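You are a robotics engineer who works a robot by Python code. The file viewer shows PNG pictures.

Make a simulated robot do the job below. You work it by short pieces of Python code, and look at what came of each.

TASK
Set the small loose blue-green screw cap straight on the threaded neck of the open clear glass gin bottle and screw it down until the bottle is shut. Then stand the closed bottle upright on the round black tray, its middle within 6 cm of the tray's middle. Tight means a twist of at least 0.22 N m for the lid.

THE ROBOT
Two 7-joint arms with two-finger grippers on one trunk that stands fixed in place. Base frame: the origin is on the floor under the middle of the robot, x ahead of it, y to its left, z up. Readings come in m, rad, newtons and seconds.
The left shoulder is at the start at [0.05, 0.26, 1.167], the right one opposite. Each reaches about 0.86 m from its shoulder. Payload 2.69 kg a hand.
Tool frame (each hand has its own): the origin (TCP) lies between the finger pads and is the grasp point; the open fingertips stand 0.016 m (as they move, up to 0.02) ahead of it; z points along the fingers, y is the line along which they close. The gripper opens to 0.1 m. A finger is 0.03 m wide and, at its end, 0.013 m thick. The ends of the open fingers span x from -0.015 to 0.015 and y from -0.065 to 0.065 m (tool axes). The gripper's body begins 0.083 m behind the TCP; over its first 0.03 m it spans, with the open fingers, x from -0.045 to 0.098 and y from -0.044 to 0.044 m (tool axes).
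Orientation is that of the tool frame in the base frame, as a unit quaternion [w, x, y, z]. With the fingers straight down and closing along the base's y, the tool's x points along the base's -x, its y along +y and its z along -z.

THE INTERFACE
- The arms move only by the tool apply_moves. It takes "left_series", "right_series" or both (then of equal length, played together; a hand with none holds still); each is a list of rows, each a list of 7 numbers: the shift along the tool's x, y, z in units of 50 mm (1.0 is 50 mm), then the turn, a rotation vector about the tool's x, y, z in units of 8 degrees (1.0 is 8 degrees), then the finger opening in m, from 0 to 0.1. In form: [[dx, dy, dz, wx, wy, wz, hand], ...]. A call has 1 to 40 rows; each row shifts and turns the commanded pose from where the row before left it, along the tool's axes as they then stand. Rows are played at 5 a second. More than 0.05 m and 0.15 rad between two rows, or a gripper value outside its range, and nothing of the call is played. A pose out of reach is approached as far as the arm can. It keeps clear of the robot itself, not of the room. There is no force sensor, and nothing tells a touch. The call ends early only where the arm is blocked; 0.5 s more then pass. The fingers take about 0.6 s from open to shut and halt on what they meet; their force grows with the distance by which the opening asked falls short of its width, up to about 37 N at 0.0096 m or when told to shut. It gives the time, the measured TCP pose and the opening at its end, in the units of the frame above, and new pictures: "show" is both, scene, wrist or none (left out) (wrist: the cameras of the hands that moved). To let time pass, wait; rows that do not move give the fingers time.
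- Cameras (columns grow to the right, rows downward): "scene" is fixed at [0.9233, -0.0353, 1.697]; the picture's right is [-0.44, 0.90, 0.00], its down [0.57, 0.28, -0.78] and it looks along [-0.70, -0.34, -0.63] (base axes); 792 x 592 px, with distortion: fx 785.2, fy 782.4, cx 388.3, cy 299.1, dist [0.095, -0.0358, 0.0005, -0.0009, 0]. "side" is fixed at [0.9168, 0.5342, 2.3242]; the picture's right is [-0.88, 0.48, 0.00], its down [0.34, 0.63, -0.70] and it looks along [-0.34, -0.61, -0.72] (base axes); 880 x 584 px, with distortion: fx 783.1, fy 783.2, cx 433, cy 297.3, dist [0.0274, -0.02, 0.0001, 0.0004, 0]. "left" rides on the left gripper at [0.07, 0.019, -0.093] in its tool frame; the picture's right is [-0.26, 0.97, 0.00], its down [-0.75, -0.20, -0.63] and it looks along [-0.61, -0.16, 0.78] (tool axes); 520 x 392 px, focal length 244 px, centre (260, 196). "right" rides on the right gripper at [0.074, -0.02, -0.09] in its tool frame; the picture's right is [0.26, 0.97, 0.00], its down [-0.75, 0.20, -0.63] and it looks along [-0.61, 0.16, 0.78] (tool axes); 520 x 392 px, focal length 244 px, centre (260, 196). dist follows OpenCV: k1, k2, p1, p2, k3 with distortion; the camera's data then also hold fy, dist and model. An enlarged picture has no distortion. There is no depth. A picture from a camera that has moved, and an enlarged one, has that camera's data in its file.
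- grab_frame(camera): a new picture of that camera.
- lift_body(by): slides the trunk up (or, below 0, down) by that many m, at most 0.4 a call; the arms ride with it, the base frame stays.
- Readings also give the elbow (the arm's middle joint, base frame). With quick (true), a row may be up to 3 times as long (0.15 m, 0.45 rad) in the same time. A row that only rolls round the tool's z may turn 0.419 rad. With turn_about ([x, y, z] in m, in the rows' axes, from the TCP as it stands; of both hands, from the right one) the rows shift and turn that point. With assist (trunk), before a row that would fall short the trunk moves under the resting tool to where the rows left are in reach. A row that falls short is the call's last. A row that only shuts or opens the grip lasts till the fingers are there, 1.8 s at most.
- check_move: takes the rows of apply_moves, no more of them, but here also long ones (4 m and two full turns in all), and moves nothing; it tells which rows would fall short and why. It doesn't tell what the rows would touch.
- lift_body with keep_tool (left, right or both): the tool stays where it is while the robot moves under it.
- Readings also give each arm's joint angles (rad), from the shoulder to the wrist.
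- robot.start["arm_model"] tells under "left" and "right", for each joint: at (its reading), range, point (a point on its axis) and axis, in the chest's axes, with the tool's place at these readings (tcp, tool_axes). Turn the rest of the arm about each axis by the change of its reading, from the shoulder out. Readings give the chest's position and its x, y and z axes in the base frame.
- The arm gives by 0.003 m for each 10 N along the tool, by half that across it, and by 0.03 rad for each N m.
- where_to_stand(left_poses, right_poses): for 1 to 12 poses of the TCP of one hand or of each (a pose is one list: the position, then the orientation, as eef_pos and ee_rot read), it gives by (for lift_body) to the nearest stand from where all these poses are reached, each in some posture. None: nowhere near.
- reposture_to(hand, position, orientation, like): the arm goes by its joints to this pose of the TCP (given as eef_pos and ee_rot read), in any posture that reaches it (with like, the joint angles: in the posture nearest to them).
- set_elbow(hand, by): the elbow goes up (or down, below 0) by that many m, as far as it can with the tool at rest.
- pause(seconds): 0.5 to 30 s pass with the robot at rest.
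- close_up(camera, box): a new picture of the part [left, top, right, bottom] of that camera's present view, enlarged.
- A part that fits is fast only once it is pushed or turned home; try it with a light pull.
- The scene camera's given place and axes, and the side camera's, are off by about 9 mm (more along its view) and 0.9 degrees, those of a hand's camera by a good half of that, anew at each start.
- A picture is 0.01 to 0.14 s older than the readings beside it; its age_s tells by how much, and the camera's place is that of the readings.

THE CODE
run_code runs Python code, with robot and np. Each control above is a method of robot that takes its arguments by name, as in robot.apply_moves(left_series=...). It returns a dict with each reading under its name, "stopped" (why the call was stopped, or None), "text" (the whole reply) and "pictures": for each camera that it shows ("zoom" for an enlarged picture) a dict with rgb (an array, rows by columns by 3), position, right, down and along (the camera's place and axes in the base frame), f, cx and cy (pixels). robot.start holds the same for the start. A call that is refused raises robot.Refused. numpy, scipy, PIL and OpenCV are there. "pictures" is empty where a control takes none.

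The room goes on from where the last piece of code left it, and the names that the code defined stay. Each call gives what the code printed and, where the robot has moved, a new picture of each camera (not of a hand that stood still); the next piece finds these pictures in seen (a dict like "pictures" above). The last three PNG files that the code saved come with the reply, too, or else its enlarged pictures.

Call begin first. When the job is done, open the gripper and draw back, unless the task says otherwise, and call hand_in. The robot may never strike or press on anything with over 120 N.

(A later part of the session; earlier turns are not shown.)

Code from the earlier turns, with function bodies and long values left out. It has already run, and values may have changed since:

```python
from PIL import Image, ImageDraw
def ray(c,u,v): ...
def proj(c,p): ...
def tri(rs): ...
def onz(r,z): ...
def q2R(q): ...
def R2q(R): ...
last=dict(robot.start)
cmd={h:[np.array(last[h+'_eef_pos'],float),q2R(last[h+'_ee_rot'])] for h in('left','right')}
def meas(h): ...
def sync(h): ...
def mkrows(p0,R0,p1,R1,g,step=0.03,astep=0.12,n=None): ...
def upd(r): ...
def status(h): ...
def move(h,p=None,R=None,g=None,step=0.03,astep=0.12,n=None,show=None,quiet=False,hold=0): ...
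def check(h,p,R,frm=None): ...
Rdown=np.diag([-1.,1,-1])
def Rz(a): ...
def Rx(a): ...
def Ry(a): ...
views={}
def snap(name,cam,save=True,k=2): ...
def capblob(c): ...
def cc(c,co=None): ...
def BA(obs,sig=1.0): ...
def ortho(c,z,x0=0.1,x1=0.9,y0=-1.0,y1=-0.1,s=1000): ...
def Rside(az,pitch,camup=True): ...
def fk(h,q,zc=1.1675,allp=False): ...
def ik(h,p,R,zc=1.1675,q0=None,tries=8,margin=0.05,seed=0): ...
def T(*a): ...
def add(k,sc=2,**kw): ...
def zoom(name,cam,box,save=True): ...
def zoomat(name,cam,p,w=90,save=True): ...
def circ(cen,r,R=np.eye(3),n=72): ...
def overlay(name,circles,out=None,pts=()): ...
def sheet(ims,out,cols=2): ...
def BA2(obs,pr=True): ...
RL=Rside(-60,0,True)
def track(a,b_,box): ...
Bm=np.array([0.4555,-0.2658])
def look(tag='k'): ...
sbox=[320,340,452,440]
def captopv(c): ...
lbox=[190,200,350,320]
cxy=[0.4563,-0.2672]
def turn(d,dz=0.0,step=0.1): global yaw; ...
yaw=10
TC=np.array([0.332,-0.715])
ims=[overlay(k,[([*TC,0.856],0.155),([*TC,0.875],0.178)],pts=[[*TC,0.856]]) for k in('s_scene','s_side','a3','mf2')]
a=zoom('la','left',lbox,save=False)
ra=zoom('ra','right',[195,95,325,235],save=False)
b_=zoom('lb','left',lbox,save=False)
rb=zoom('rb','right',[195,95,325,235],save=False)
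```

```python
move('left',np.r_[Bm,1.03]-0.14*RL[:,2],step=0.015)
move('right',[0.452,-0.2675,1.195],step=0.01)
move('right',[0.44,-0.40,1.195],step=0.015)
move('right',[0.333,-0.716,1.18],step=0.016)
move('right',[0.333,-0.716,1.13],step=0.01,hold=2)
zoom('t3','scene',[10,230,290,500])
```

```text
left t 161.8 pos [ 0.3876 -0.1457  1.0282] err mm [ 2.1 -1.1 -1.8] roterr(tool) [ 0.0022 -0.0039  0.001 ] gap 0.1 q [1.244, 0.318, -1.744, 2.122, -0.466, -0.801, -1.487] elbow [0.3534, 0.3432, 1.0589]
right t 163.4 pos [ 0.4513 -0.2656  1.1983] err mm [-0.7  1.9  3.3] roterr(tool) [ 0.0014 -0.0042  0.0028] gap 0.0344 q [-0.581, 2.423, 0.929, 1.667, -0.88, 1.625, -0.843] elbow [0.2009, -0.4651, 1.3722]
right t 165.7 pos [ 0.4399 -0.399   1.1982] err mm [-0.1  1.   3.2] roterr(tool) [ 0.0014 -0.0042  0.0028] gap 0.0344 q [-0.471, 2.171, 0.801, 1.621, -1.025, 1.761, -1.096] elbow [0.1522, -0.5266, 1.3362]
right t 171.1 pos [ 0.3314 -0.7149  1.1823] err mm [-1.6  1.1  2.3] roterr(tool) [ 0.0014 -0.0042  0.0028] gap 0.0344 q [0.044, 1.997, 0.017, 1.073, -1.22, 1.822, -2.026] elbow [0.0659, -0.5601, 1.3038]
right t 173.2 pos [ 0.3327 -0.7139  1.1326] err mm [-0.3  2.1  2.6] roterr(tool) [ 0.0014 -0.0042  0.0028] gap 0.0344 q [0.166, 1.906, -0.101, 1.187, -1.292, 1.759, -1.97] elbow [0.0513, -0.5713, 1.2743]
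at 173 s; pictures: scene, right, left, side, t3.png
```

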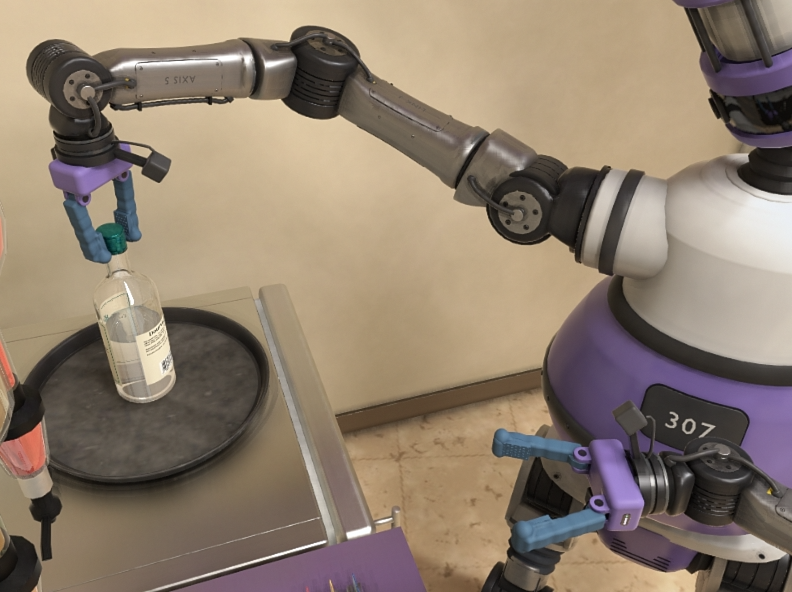

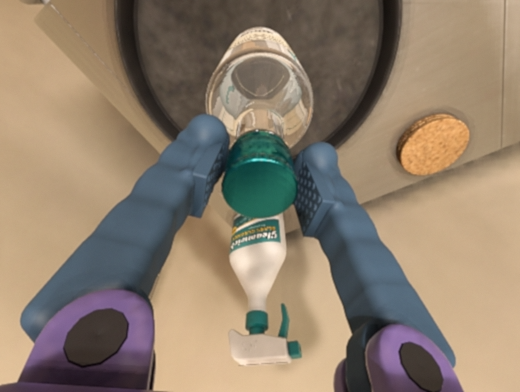

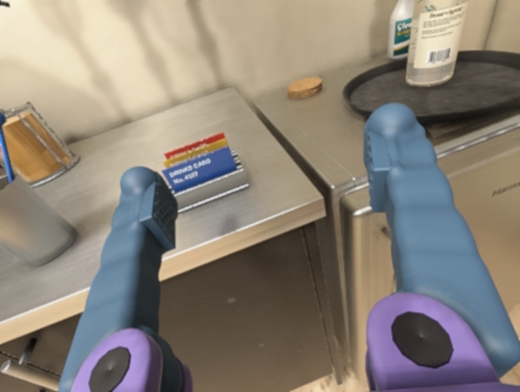

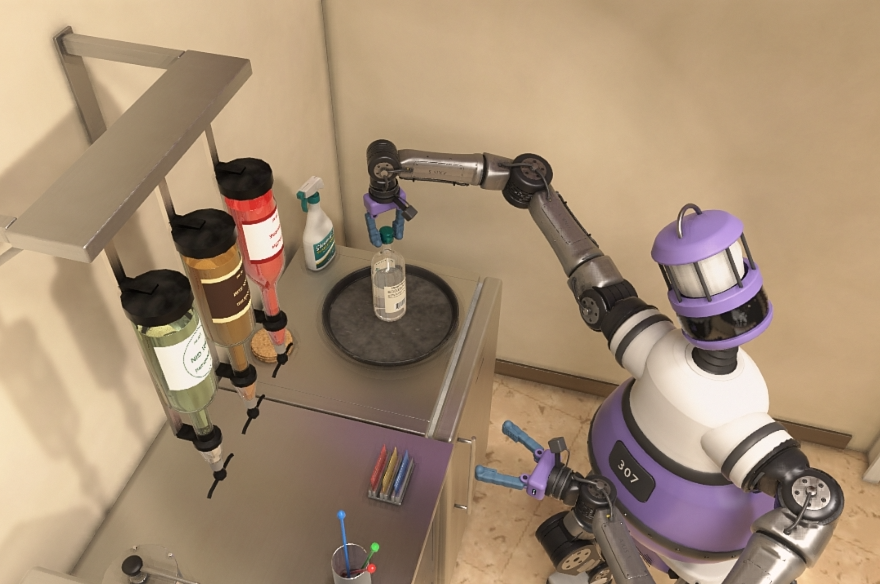

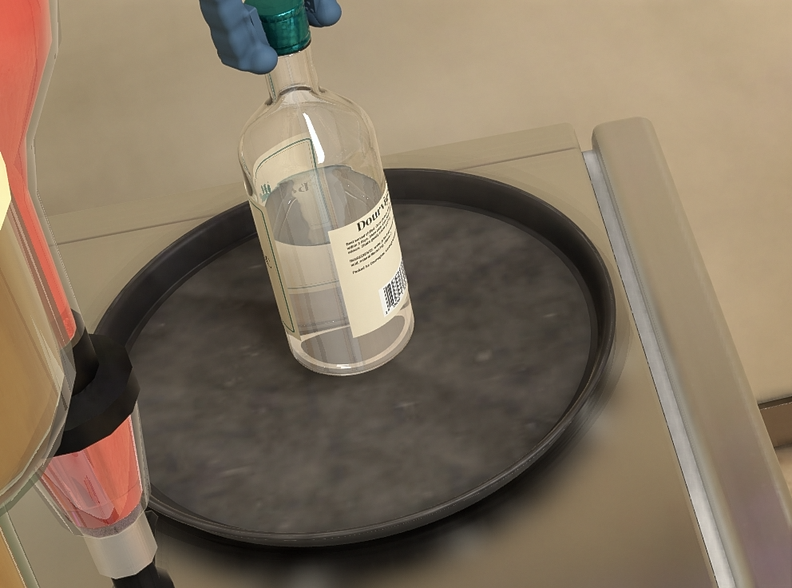

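```python
for z in (1.121,1.118,1.115,1.1125,1.110,1.1075,1.105):
    move('right',[0.333,-0.716,z],step=0.004,hold=2)
    if last['right_eef_pos'][2]-z>0.005: break
```

```text
right t 174.2 pos [ 0.3326 -0.7143  1.1235] err mm [-0.4  1.7  2.5] roterr(tool) [ 0.0014 -0.0042  0.0028] gap 0.0344 q [0.197, 1.89, -0.134, 1.206, -1.304, 1.749, -1.963] elbow [0.0503, -0.5732, 1.2671]
right t 174.9 pos [ 0.3326 -0.7148  1.1208] err mm [-0.4  1.2  2.8] roterr(tool) [ 0.0028 -0.0028  0.0028] gap 0.0344 q [0.201, 1.887, -0.138, 1.208, -1.307, 1.745, -1.962] elbow [0.0498, -0.5749, 1.2699]
right t 175.6 pos [ 0.3331 -0.7137  1.1179] err mm [0.1 2.3 2.9] roterr(tool) [ 0.0028 -0.0028  0.0028] gap 0.0344 q [0.215, 1.881, -0.152, 1.216, -1.311, 1.742, -1.957] elbow [0.0455, -0.572, 1.2628]
right t 176.3 pos [ 0.3332 -0.7152  1.1166] err mm [0.2 0.8 4.1] roterr(tool) [ 0.0014 -0.0042  0.0028] gap 0.0344 q [0.209, 1.878, -0.15, 1.213, -1.312, 1.737, -1.958] elbow [0.051, -0.5751, 1.2616]
right t 177.0 pos [ 0.3332 -0.715   1.1163] err mm [0.2 1.  6.3] roterr(tool) [ 0.0014 -0.0042  0.0028] gap 0.0344 q [0.209, 1.878, -0.152, 1.215, -1.314, 1.735, -1.958] elbow [0.0475, -0.5766, 1.2647]
at 177 s; pictures: scene, right, left, side
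```

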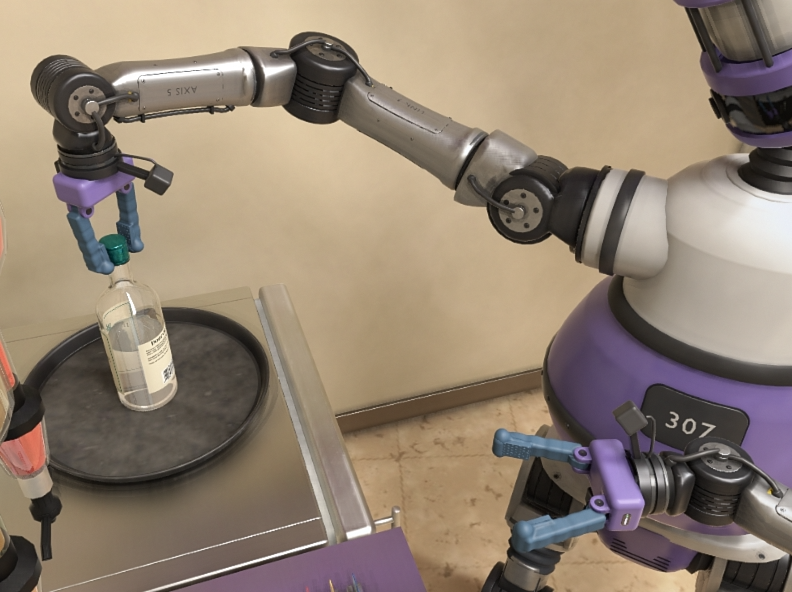

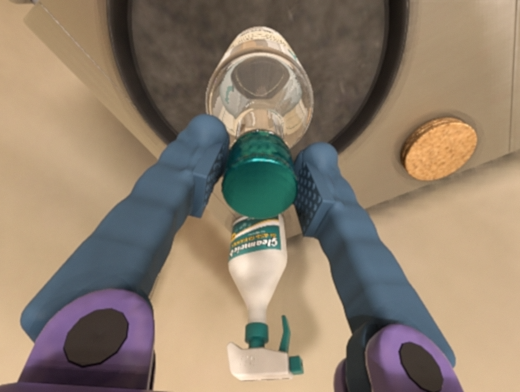

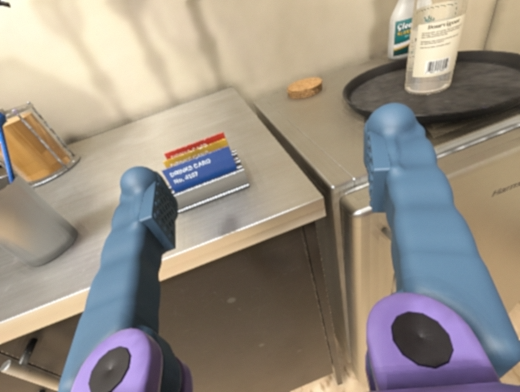

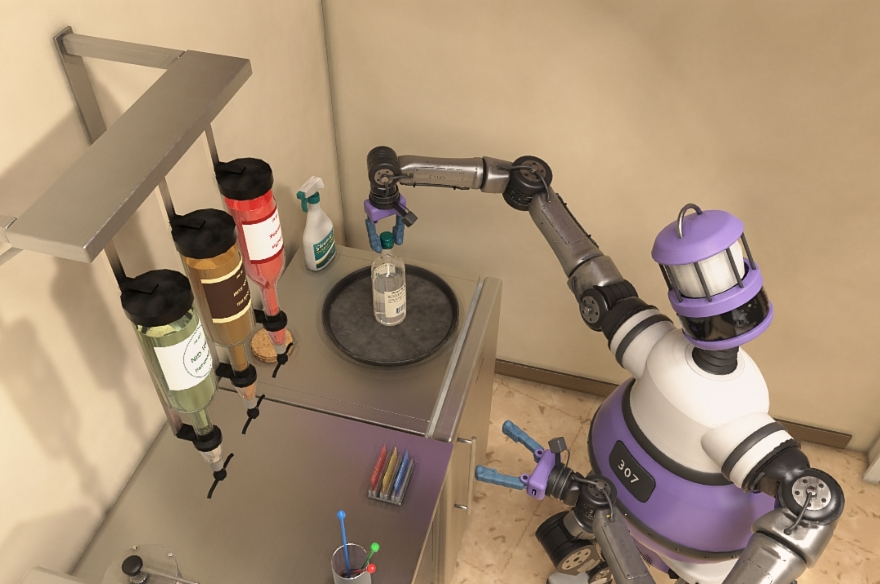

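```python
move('right',[0.333,-0.716,1.1125],hold=1)
move('right',g=0.045,hold=2);move('right',g=0.1,hold=1)
move('right',[0.333,-0.716,1.21],step=0.015)
move('right',[0.32,-0.52,1.25],Rz(-80)@Rdown)
r=robot.pause(seconds=3);upd(r)
zoom('f1','scene',[10,210,290,500],save=False);zoom('f2','scene',[60,215,180,305])
overlay('f1',[([*TC,0.857],0.06),([*TC,0.875],0.175),([0.333,-0.715,0.857],0.038),([0.333,-0.715,1.127],0.0168)],'f1.png')
a=views['s_side']['rgb'];b_=snap('f3','side',save=False)['rgb']
sheet([Image.fromarray(a[150:584,100:520]),Image.fromarray(b_[150:584,100:520])],'sheet.png')
```

```text
right t 177.5 pos [ 0.3332 -0.7148  1.1163] err mm [0.2 1.2 3.8] roterr(tool) [ 0.0028 -0.0028  0.0028] gap 0.0344 q [0.209, 1.878, -0.152, 1.215, -1.312, 1.737, -1.958] elbow [0.0507, -0.5762, 1.2632]
right t 179.3 pos [ 0.3339 -0.7142  1.1162] err mm [0.9 1.8 3.7] roterr(tool) [ 0.0028 -0.0028  0.0028] gap 0.0445 q [0.201, 1.876, -0.147, 1.21, -1.312, 1.735, -1.96] elbow [0.048, -0.5771, 1.2638]
right t 180.4 pos [ 0.3341 -0.714   1.116 ] err mm [1.1 2.  3.5] roterr(tool) [ 0.0014 -0.0042  0.0028] gap 0.0995 q [0.199, 1.876, -0.147, 1.211, -1.312, 1.733, -1.96] elbow [0.048, -0.5771, 1.2638]
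right t 182.3 pos [ 0.3332 -0.7138  1.2125] err mm [0.2 2.2 2.5] roterr(tool) [0.0028 0.     0.0028] gap 0.0995 q [-0.035, 2.058, 0.072, 0.986, -1.173, 1.859, -2.07] elbow [0.075, -0.5501, 1.3212]
right t 184.2 pos [ 0.3199 -0.5143  1.2536] err mm [-0.1  5.7  3.6] roterr(tool) [ 0.0018 -0.0041  0.0004] gap 0.0995 q [0.274, 2.307, -0.042, 1.634, -0.836, 1.772, -1.728] elbow [0.0121, -0.5055, 1.3825]
at 187 s; pictures: scene, right, left, side, f2.png, f1.png, sheet.png
```

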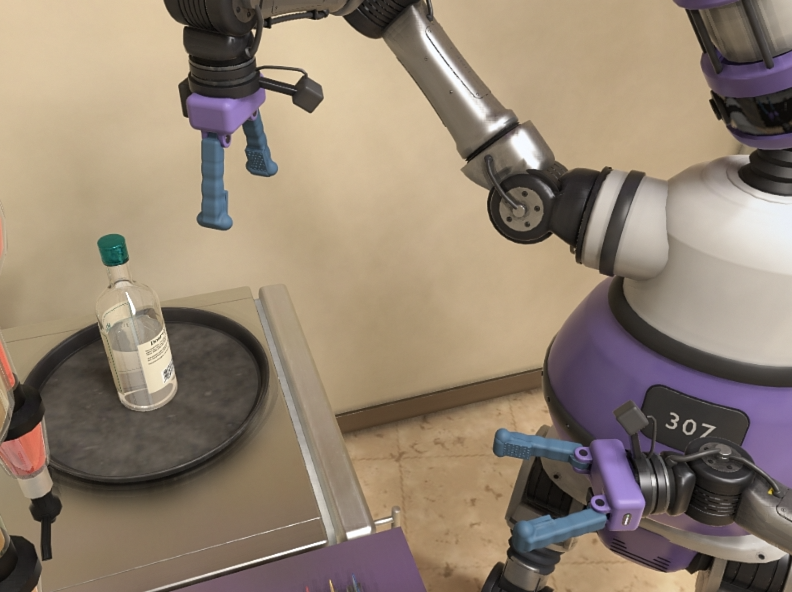

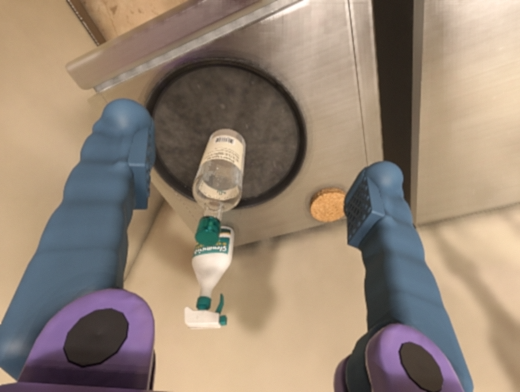

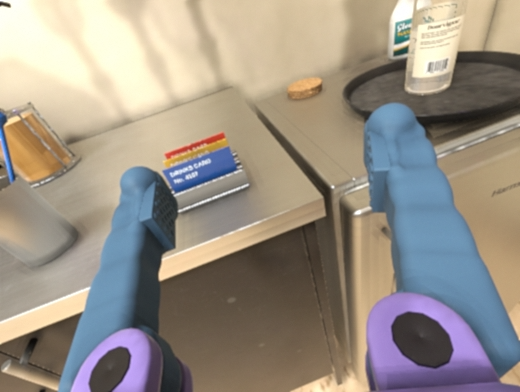

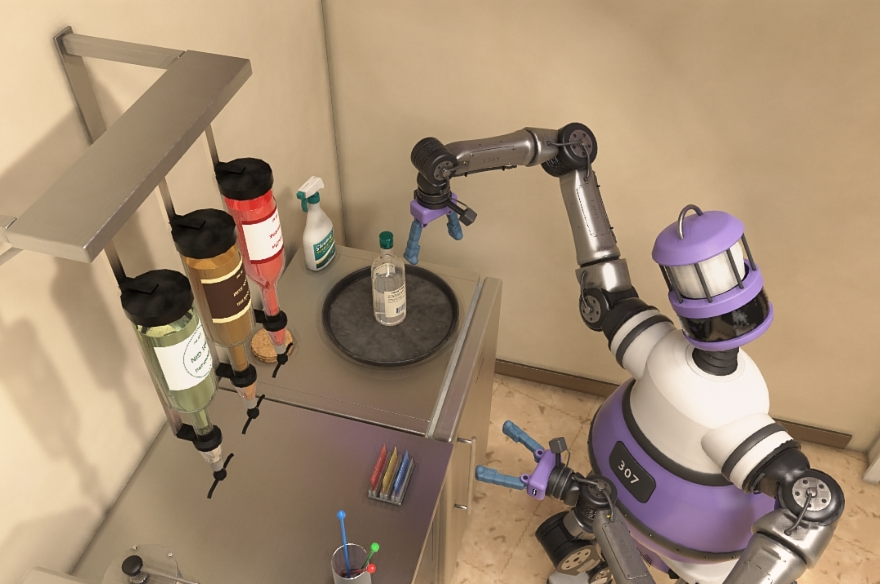

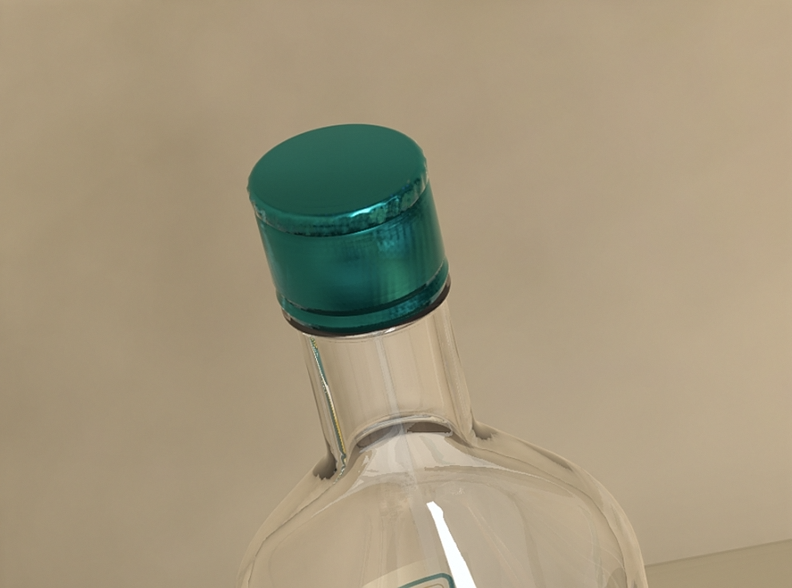

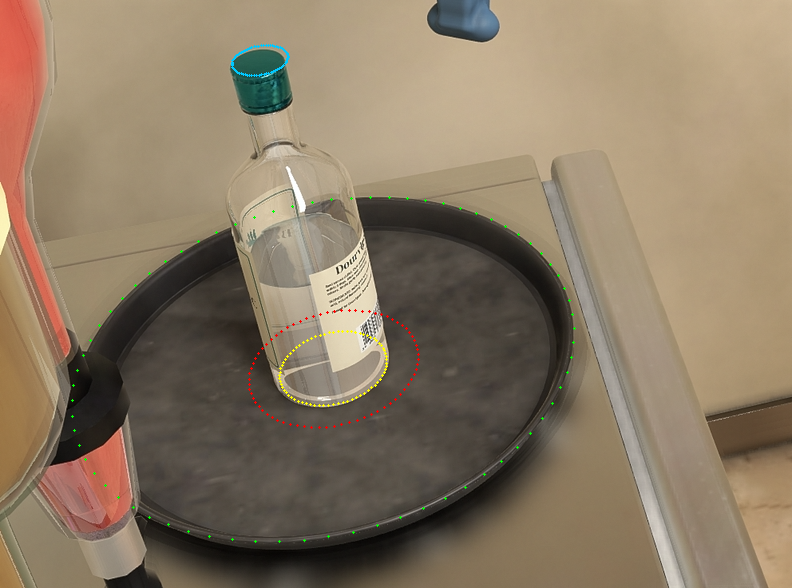

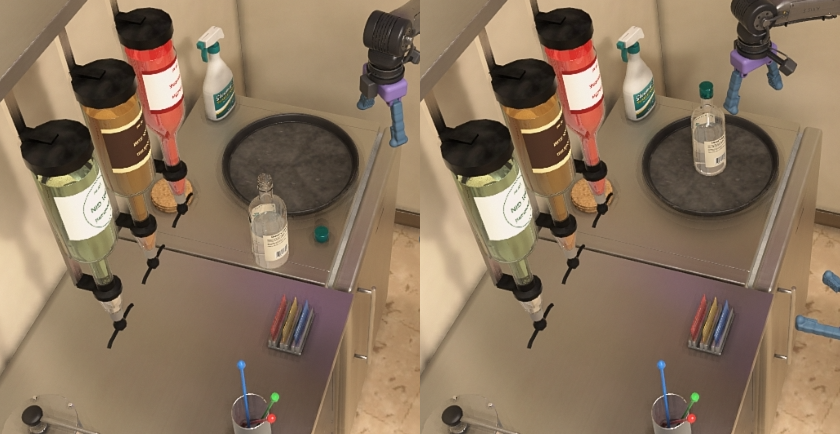

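Request:
hand_in()

```text
Handed in.
```

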